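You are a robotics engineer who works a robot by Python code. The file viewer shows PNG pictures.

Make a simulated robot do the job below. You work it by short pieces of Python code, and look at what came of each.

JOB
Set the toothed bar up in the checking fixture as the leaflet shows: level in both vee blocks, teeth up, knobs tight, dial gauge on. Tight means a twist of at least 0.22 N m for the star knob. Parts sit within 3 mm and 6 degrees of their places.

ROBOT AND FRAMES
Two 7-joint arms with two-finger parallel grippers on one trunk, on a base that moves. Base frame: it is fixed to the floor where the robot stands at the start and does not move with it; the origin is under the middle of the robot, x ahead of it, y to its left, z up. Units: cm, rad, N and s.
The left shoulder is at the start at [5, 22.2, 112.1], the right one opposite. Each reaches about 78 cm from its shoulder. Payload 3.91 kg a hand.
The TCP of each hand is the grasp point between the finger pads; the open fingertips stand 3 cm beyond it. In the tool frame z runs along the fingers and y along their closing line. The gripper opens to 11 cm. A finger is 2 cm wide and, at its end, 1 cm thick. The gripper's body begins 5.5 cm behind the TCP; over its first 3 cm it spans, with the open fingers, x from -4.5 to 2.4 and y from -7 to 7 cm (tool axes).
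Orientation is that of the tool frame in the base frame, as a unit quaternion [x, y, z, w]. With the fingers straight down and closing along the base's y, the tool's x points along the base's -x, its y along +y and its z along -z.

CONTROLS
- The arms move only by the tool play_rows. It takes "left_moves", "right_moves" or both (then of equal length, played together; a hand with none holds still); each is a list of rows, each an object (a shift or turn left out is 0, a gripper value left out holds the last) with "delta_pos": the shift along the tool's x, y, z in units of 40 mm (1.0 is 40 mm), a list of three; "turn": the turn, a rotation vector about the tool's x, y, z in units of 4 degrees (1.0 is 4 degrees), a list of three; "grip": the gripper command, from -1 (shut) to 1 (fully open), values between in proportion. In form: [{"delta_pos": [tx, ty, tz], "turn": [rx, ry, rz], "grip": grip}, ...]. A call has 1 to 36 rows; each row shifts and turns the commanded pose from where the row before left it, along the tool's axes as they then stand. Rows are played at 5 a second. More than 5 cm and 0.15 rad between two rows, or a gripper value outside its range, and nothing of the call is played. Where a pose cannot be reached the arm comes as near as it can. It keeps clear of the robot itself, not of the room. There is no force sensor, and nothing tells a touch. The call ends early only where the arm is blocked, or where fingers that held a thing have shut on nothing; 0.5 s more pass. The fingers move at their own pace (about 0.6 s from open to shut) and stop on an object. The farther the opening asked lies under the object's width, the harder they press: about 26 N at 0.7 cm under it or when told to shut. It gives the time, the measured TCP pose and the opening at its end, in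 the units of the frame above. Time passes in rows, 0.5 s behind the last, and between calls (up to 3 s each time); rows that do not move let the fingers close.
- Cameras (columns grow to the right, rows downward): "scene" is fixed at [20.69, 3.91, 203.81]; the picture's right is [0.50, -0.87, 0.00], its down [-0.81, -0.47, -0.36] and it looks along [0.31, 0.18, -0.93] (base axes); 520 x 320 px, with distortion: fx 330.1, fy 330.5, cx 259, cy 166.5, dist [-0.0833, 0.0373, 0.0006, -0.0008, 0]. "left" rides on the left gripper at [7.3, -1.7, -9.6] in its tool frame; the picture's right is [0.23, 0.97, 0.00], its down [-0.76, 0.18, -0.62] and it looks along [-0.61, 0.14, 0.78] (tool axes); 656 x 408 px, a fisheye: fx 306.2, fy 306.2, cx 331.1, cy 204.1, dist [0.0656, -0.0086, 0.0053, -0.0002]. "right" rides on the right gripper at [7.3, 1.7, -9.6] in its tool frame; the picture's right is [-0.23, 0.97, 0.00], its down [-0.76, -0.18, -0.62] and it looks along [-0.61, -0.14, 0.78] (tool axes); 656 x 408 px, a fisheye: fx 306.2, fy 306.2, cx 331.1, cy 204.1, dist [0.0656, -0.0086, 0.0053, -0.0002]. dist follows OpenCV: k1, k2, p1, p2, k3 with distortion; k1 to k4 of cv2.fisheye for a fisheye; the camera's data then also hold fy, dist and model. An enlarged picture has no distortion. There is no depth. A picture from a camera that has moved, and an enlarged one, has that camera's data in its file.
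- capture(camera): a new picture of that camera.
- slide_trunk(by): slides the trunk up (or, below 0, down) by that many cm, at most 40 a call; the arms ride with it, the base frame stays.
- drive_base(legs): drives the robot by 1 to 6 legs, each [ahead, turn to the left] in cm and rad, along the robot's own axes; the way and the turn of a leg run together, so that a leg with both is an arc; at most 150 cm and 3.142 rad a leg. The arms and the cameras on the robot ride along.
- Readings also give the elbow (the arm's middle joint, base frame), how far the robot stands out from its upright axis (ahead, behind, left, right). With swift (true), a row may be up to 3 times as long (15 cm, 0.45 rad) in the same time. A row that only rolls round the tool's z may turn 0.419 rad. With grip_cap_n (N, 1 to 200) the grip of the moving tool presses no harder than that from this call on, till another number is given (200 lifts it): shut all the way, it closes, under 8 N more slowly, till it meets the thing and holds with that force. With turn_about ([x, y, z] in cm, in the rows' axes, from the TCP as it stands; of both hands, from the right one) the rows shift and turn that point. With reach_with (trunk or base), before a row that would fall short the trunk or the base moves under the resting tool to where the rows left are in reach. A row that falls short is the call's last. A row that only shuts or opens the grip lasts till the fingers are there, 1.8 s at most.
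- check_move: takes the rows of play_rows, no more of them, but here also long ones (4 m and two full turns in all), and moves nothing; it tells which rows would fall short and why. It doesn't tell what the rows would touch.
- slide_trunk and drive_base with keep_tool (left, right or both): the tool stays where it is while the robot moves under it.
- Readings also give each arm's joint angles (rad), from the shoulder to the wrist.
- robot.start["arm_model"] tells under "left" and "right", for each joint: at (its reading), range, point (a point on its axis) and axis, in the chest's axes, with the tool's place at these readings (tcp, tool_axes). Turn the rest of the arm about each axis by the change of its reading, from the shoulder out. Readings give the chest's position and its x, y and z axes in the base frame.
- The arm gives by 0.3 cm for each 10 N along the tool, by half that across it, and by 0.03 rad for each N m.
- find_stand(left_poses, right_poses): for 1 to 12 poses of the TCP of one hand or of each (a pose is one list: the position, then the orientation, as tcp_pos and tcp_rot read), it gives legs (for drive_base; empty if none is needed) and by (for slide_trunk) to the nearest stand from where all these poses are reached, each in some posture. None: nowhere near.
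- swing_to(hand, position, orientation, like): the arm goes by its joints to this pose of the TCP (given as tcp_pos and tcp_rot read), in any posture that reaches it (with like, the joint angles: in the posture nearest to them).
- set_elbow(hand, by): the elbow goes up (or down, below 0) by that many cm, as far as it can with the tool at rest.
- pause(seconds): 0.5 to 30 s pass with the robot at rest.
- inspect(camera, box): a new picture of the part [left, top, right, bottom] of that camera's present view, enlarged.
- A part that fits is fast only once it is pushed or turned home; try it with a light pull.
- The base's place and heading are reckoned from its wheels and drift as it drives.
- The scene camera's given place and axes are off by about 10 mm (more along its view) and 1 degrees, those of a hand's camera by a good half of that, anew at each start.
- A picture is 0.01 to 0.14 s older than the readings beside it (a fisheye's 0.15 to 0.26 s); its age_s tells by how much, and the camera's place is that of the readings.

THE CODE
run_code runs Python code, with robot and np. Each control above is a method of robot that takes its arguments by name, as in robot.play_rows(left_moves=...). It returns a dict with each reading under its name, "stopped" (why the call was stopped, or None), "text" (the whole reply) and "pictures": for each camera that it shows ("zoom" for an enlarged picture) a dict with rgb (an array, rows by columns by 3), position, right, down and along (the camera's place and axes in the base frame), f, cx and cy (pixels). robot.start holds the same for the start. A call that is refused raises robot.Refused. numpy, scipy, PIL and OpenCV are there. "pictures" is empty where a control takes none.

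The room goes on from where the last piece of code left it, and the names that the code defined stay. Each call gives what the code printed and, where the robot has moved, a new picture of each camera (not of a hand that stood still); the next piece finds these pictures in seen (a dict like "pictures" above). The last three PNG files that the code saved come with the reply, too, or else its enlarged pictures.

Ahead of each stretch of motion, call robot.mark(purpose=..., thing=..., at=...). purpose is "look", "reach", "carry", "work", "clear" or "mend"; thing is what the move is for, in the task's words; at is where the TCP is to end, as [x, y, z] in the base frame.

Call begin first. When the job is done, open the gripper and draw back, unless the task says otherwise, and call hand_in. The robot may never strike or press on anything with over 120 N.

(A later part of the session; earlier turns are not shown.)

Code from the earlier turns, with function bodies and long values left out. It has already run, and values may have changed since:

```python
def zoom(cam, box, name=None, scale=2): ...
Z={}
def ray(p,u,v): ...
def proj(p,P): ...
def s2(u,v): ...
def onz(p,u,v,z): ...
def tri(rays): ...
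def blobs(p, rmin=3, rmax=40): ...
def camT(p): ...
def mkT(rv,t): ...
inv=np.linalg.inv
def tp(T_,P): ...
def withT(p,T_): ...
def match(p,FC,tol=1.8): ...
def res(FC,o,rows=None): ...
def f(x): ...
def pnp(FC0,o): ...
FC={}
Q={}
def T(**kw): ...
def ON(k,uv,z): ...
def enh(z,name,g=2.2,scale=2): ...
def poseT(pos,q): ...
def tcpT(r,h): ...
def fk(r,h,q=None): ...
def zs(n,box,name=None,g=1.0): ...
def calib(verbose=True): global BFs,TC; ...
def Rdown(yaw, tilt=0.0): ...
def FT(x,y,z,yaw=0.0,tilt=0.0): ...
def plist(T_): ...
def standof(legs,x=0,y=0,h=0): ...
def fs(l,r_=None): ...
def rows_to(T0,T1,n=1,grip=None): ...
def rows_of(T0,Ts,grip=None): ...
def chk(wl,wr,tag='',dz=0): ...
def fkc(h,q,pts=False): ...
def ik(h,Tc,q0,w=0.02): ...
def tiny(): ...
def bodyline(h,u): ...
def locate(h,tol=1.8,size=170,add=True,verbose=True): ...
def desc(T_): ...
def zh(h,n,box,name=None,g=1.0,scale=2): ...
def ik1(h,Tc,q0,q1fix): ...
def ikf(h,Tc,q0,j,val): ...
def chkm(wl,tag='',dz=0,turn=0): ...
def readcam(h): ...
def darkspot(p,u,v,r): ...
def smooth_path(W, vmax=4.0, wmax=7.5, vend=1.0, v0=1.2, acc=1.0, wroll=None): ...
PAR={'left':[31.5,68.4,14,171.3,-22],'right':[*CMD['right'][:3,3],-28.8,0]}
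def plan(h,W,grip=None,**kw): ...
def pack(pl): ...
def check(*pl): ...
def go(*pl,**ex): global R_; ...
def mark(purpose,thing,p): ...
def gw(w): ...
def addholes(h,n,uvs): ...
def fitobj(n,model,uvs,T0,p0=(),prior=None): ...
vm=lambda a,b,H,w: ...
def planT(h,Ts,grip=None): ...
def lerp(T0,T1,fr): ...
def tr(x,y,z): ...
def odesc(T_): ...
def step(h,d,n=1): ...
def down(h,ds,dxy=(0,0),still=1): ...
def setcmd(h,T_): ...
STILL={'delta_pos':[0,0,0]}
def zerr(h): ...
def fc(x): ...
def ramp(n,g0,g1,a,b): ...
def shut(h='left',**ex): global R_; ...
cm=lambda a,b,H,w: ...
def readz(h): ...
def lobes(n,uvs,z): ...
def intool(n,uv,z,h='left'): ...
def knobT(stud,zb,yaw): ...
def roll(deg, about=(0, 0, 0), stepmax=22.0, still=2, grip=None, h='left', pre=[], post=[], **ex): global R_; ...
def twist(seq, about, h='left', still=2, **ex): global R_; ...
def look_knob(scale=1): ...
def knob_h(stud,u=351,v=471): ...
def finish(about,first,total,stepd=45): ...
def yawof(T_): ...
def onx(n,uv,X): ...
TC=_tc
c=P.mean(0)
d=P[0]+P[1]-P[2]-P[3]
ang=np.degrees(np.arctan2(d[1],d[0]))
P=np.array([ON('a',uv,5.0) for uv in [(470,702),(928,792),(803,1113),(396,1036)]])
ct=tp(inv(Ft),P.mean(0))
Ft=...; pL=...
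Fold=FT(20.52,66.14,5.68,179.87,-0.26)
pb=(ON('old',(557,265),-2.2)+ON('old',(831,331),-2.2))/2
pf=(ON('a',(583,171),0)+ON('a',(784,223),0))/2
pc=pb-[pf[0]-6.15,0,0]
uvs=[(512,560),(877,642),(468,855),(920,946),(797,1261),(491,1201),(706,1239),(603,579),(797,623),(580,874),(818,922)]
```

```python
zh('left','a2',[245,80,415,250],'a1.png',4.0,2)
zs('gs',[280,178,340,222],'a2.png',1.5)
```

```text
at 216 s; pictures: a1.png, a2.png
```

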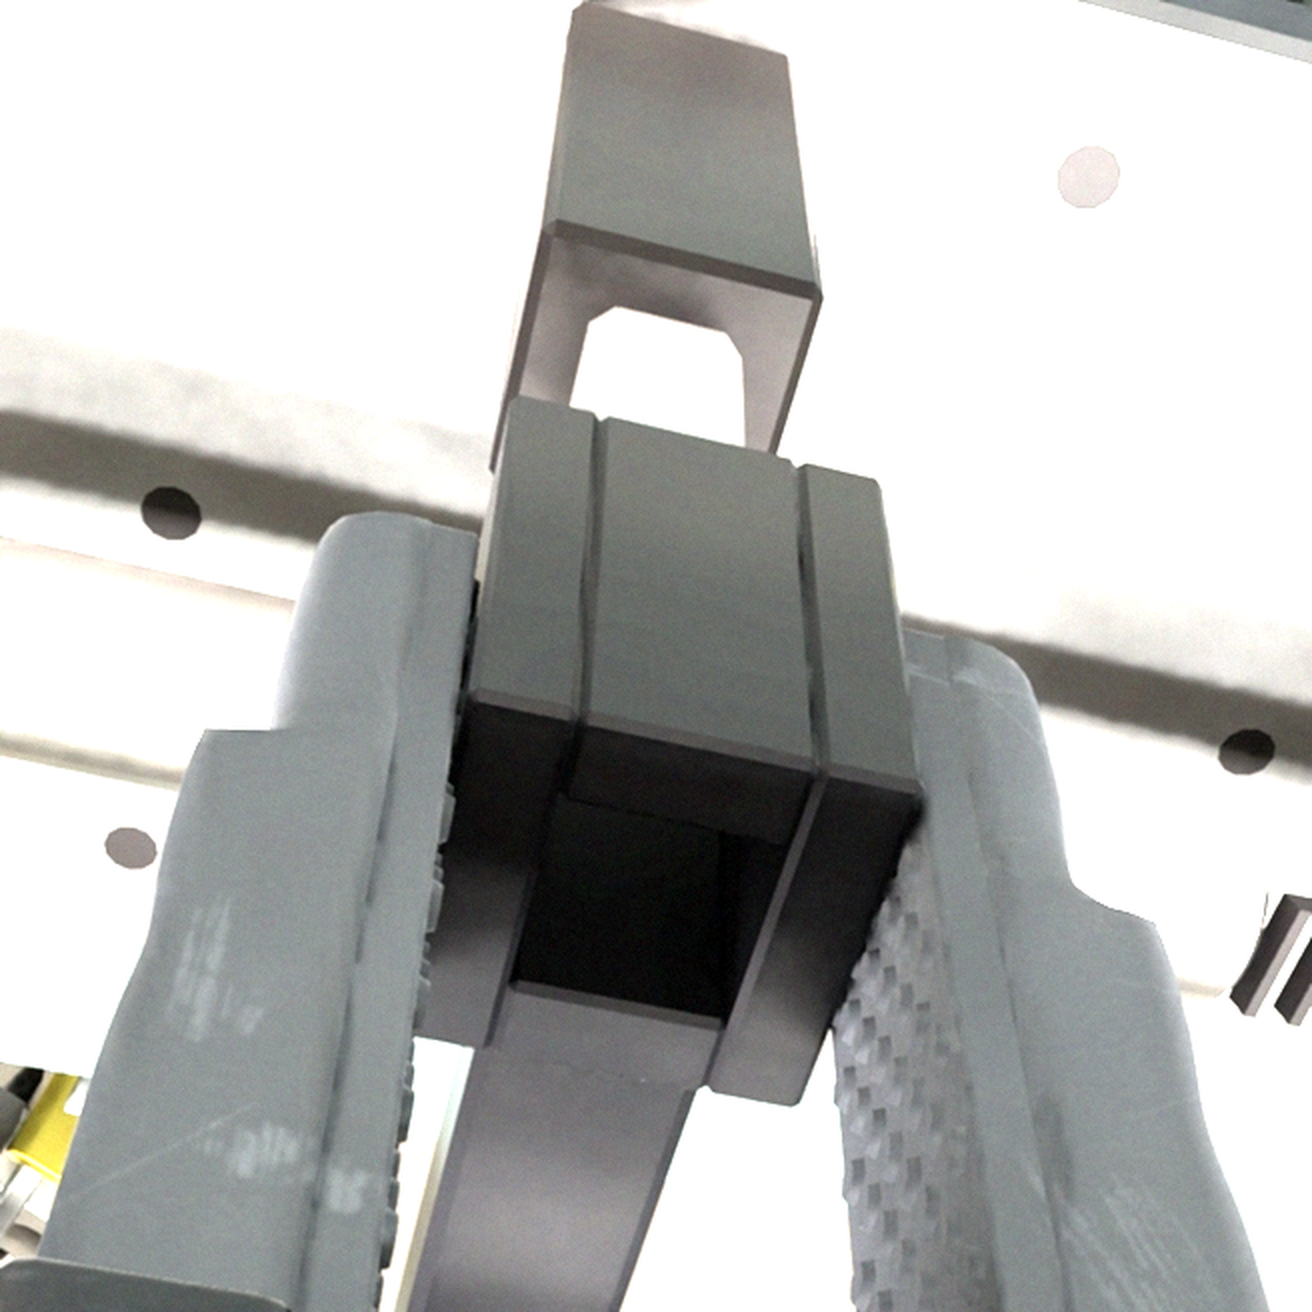

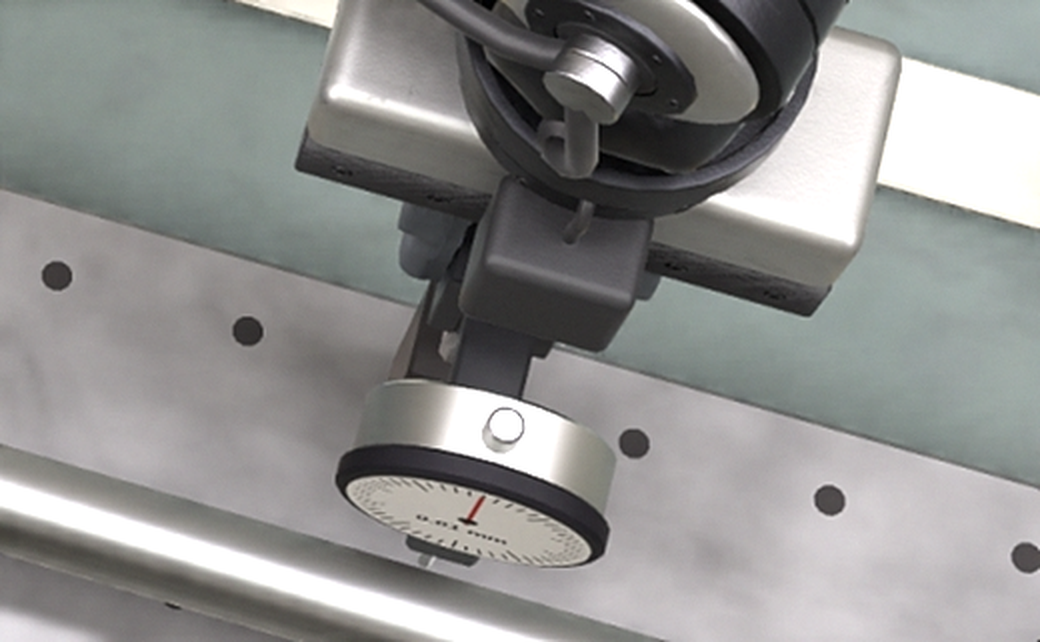

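```python
GB=np.array([-0.22,0.04,4.75]); P=tp(Ft,GB); print(P); setcmd('left',Ft)
go(down('left',[0.2,0.3,0.35,0.4,0.45],dxy=(6.15-P[0],-P[1]),still=2))
Ft=locate('left',size=170,add=False); P=tp(Ft,GB); print(P)
zh('left','a2',[245,80,415,250],'a1.png',3.0,1)
```

```text
[ 6.306 -0.038 11.087]
left (6.52 -0.03 15.84 yaw -179.90 tilt -0.09 roll -0.34) 180.09680752303217
t 217.6 stopped: None trunk [-36.1, 12.1]
left cmd (6.36 0.01 14.14 yaw -179.90 tilt -0.09 roll -0.34) read (6.37 0.17 14.11 yaw -179.99 tilt -0.14 roll -0.21) w 2.73 q [1.761, 0.365, -1.501, 1.674, -1.379, 1.693, 1.887]
left holes 14 rms 0.13 TCP (6.42 0.03 14.16 yaw -179.90 tilt -0.12 roll -0.29) vs reading [0.017 0.011 0.046] [0.018 0.132 0.127]
[6.208 0.009 9.407]
at 218 s; pictures: scene, left, a1.png
```

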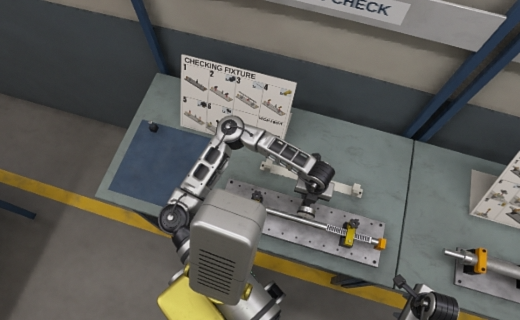

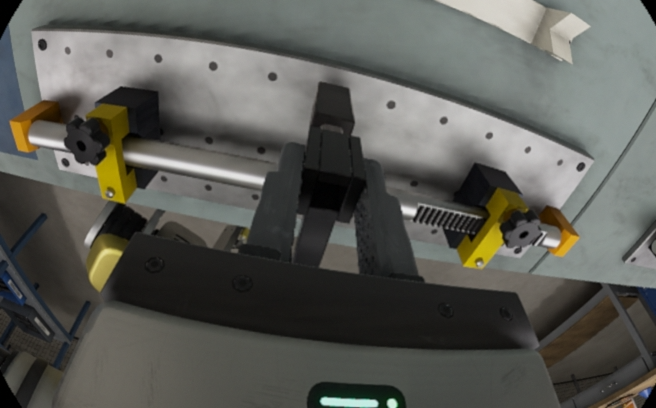

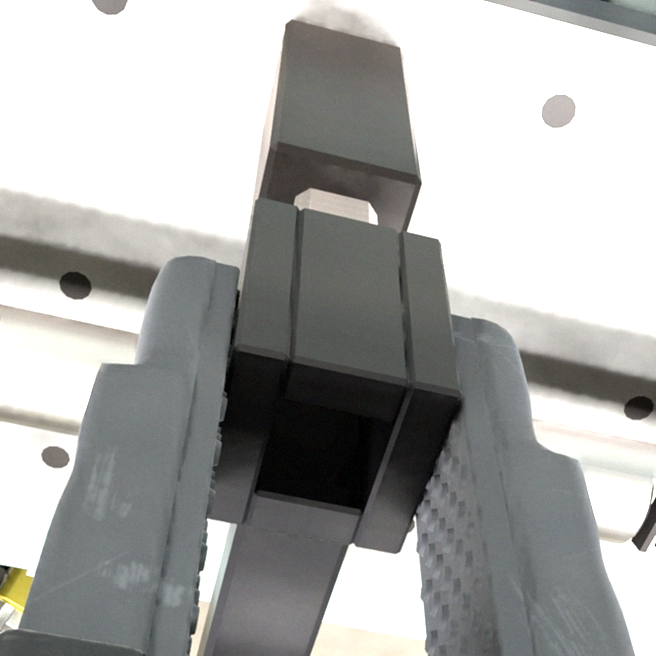

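```python
go(down('left',[0.5,0.65,0.6,0.45,0.3,0.22],dxy=(-0.02,0),still=2))
Ft=locate('left',size=170,add=False); P=tp(Ft,GB); print(P)
zh('left','a2',[245,80,415,250],'a1.png',2.5,2)
```

```text
t 219.3 stopped: None trunk [-36.1, 12.1]
left cmd (6.34 0.01 11.42 yaw -179.90 tilt -0.09 roll -0.34) read (6.37 0.18 11.79 yaw -179.87 tilt 0.21 roll -0.14) w 2.73 q [1.717, 0.375, -1.524, 1.696, -1.417, 1.653, 1.892]
left holes 10 rms 0.10 TCP (6.42 0.05 11.84 yaw -179.87 tilt 0.16 roll -0.17) vs reading [0.176 0.003 0.092] [0.132 0.051 0.074]
[6.182 0.02  7.087]
at 219 s; pictures: scene, left, a1.png
```

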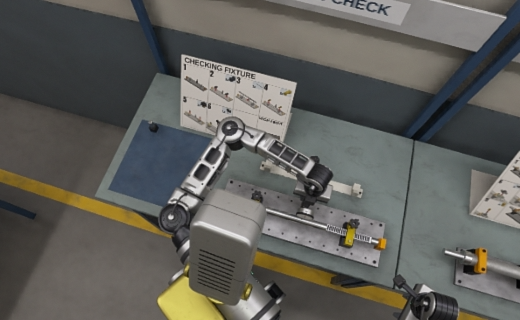

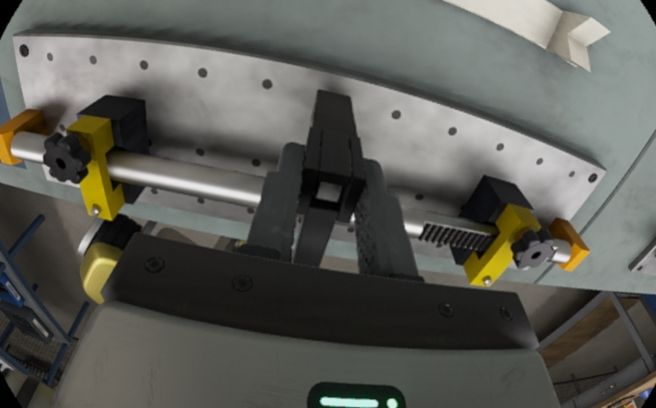

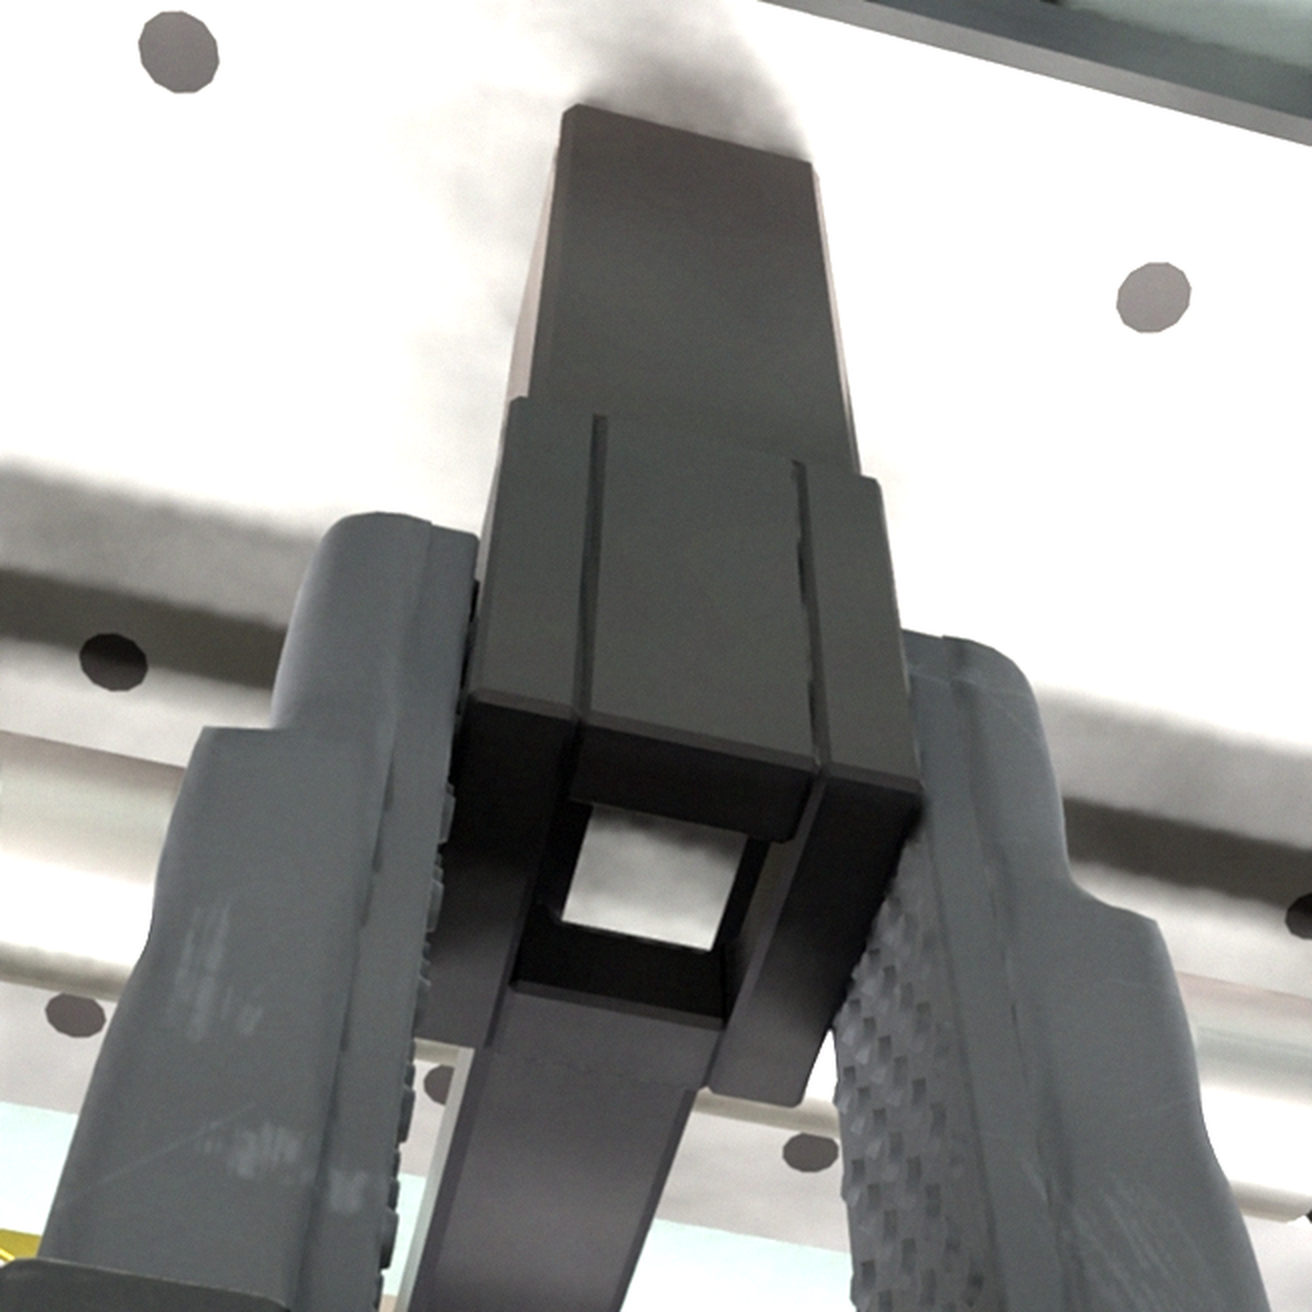

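```python
x0,y0,z0,yw=PAR['left'][:4]
pL=plan('left',[(x0+0.3,y0,17,yw),(9.5,4,24,yw),(13,14,28,yw)],vend=1.0)
for r_,g in zip(pL['rows'],ramp(len(pL['rows']),gw(6),1,0.1,0.6)): r_['grip']=g
pL['rows']=[{'grip':gw(6)}]+pL['rows']+[STILL]*2
if check(pL):
    mark('clear','dial gauge',pL['par']); go(pL)
    Ft=locate('left',size=170,add=False)
    uv=proj(withT(robot.capture(camera='left')['pictures']['left'],FC['left']),[[2,0,9],[0,17,5]]); print(uv)
    for i,(u,v) in enumerate(uv):
        b=[int(np.clip(u-70,0,516)),int(np.clip(v-70,0,268))]; zh('left','f%d'%i,b+[b[0]+140,b[1]+140],'a%d.png'%(i+1),1.5,1)
    zs('fin',[240,170,400,268],'a3.png',1.2)
```

```text
14 rows: every row is in reach
t 222.5 stopped: None trunk [-36.1, 12.1]
left cmd (13.00 14.00 28.00 yaw -179.90 tilt -0.00 roll 0.00) read (12.86 14.27 27.90 yaw -179.99 tilt 0.04 roll 0.34) w 11.0 q [2.225, 0.761, -1.667, 1.695, -1.045, 1.852, 1.546]
left holes 15 rms 0.07 TCP (13.07 14.15 27.98 yaw 179.99 tilt 0.06 roll 0.46) vs reading [ 0.04  -0.171  0.065] [-0.04   0.12   0.129]
[[419.596 196.57 ]
 [282.934 164.559]]
at 223 s; pictures: scene, left, a1.png, a2.png, a3.png
```

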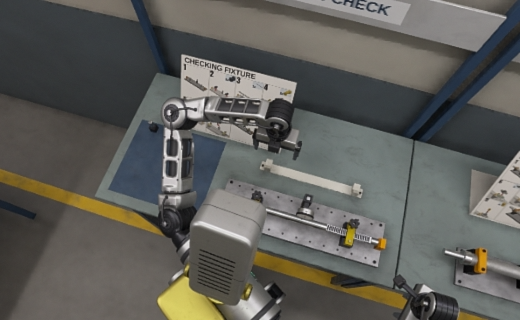

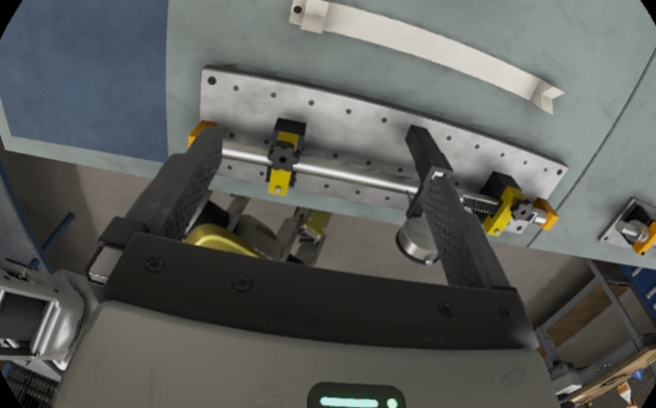

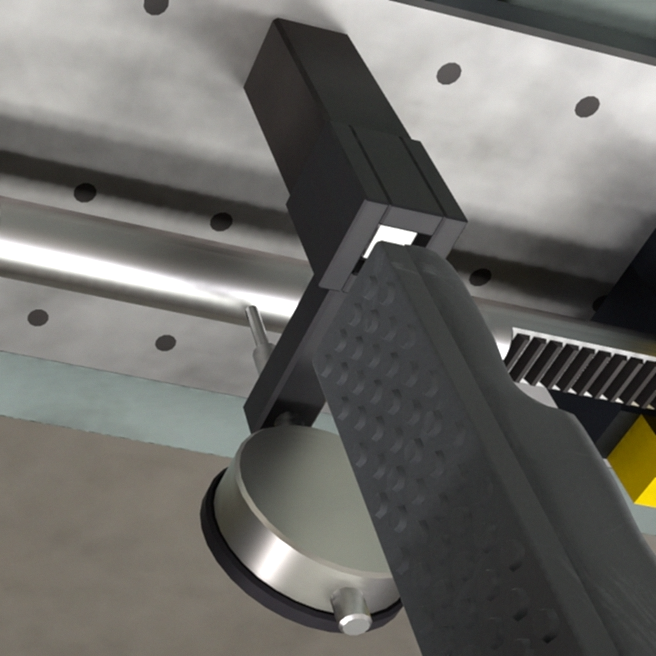

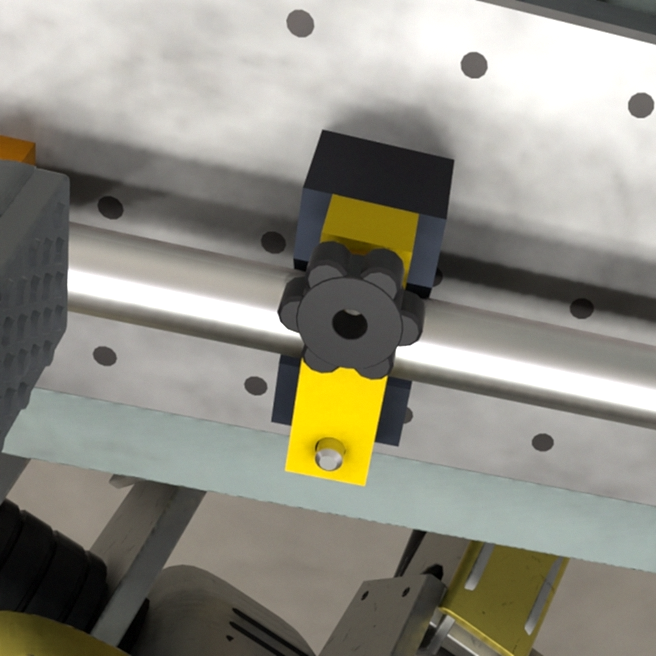

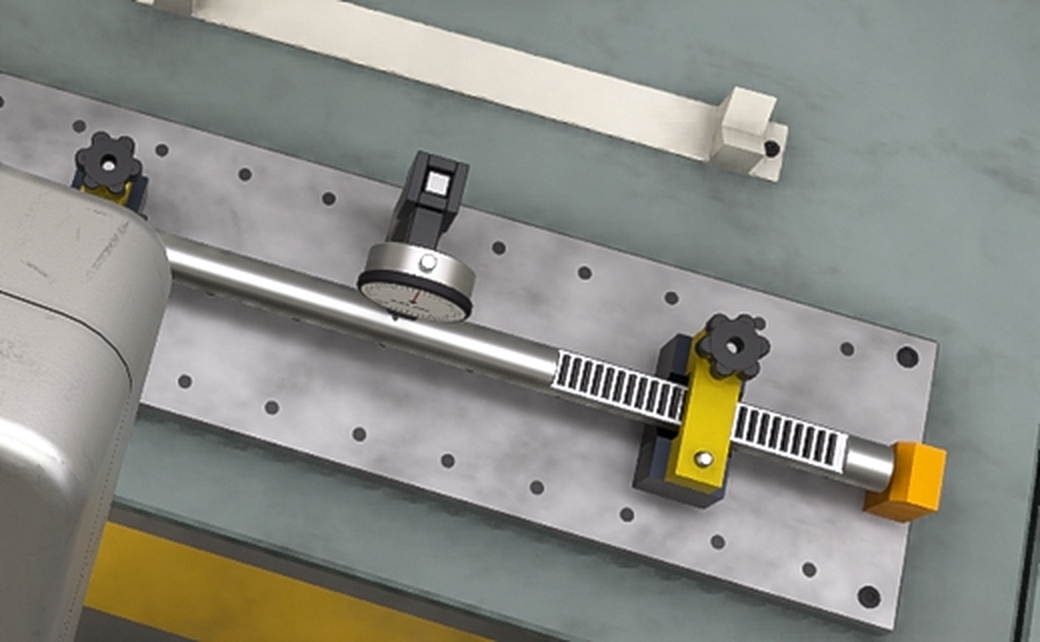

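```python
print('tip',onz(Q['f0'],250,308,5.25))
print('cap',tri([ray(Q['f0'],355,624),ray(Q['fin'],*s2(429,261))]))
print('flat far corner',tri([ray(Q['f0'],512,328),ray(Q['fin'],*s2(559,349))]))
print('flat end corners',tri([ray(Q['end'],428,345),ray(Q['fin'],*s2(841,474))]),tri([ray(Q['end'],494,456),ray(Q['fin'],*s2(846,436))]))
print('left knob top',tri([ray(Q['f1'],350,324),ray(Q['fin'],*s2(108,162))]))
```

```text
tip [0.09  0.086 5.25 ]
cap (array([-0.129,  0.021, 17.845]), [0.01, 0.01])
flat far corner (array([ 1.031, -8.819,  4.744]), [0.02, 0.02])
flat end corners (array([ -1.091, -24.45 ,   4.769]), [0.05, 0.05]) (array([  0.86 , -24.295,   5.027]), [0.02, 0.02])
left knob top (array([ 2.879, 17.008,  8.541]), [0.03, 0.03])
at 223 s; pictures: none, as the robot has not moved
```

```python
zs('fin2',[322,218,386,258],'a1.png',1.0)
enh(Z['fin2'],'a1.png',1.0,3)
for P in ([-1,-24.46,4.75],[1,-24.46,4.75],[-1,-8.9,4.75],[1,-8.9,4.75]): print((proj(Q['fin2'],P)[0]+0.5)*3-0.5)
def corner(n,u,v,R=1.25):
    o,d=ray(Q[n],u,v); o2=o[[0,2]]-[0,4.0]; d2=d[[0,2]]; t=min(np.roots([d2@d2,2*o2@d2,o2@o2-R*R]).real); p=o2+t*d2; return np.degrees(np.arctan2(p[0],p[1]))
print(corner('end',428,345),corner('end',494,456),corner('f0',512,328),'(upright: -53, 53, 53)')
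```

```text
[1169.804  592.919]
[1192.48   458.672]
[111.111 279.032]
[140.284 148.636]
-55.09744134509344 52.433607226223224 54.33437345844854 (upright: -53, 53, 53)
at 223 s; pictures: a1.png
```

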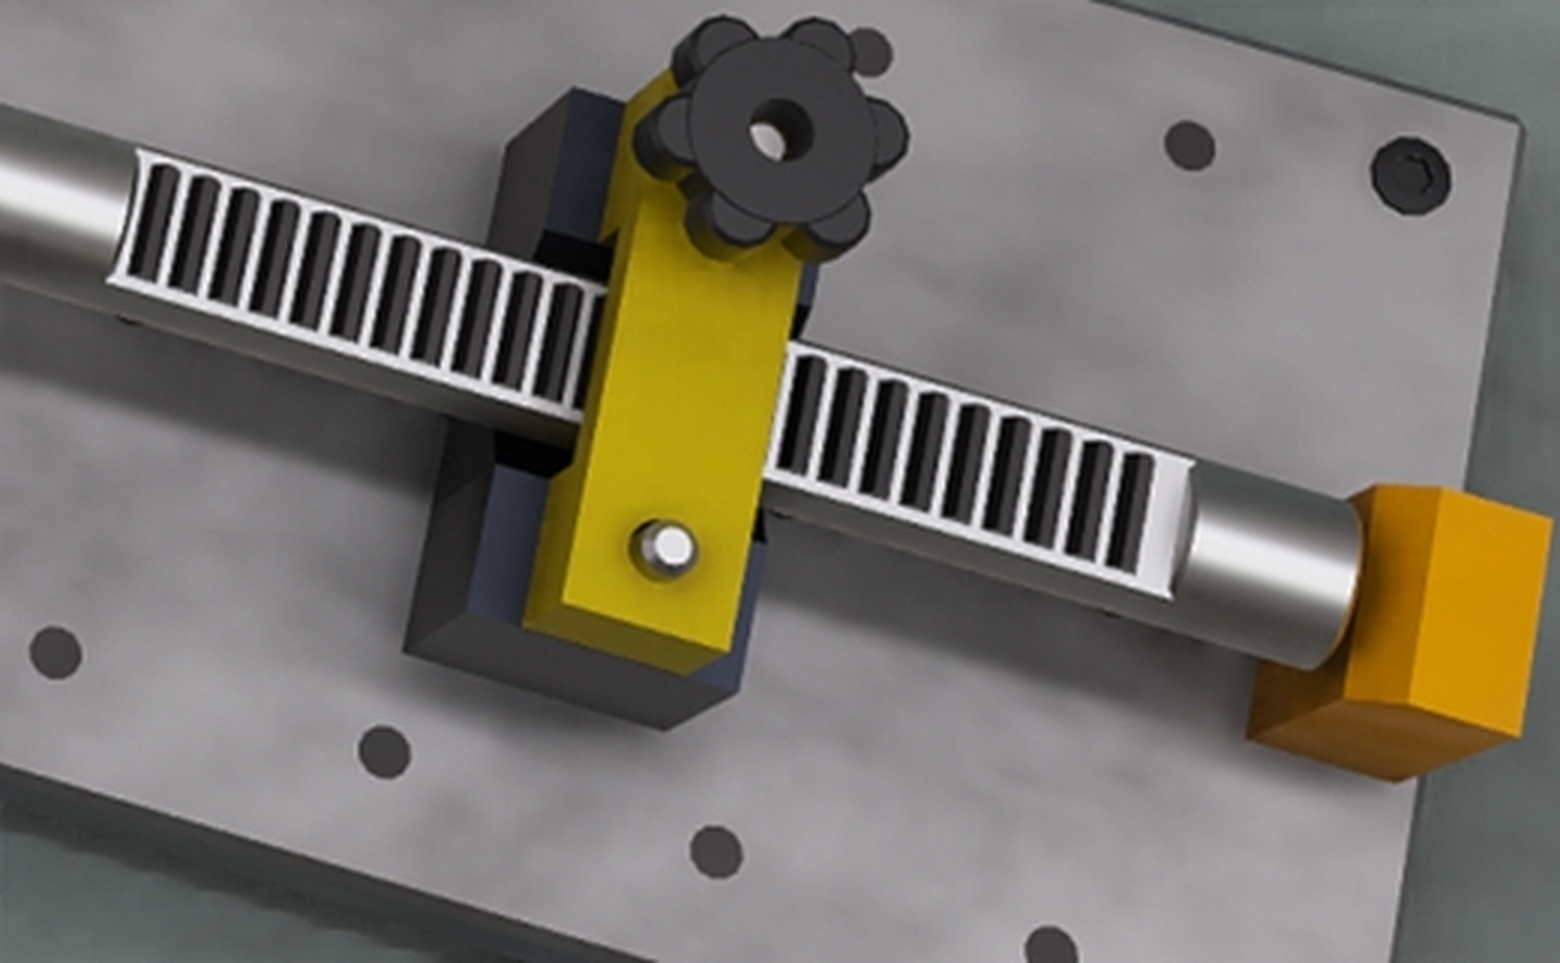

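Request:
hand_in()

```text
Handed in.
```

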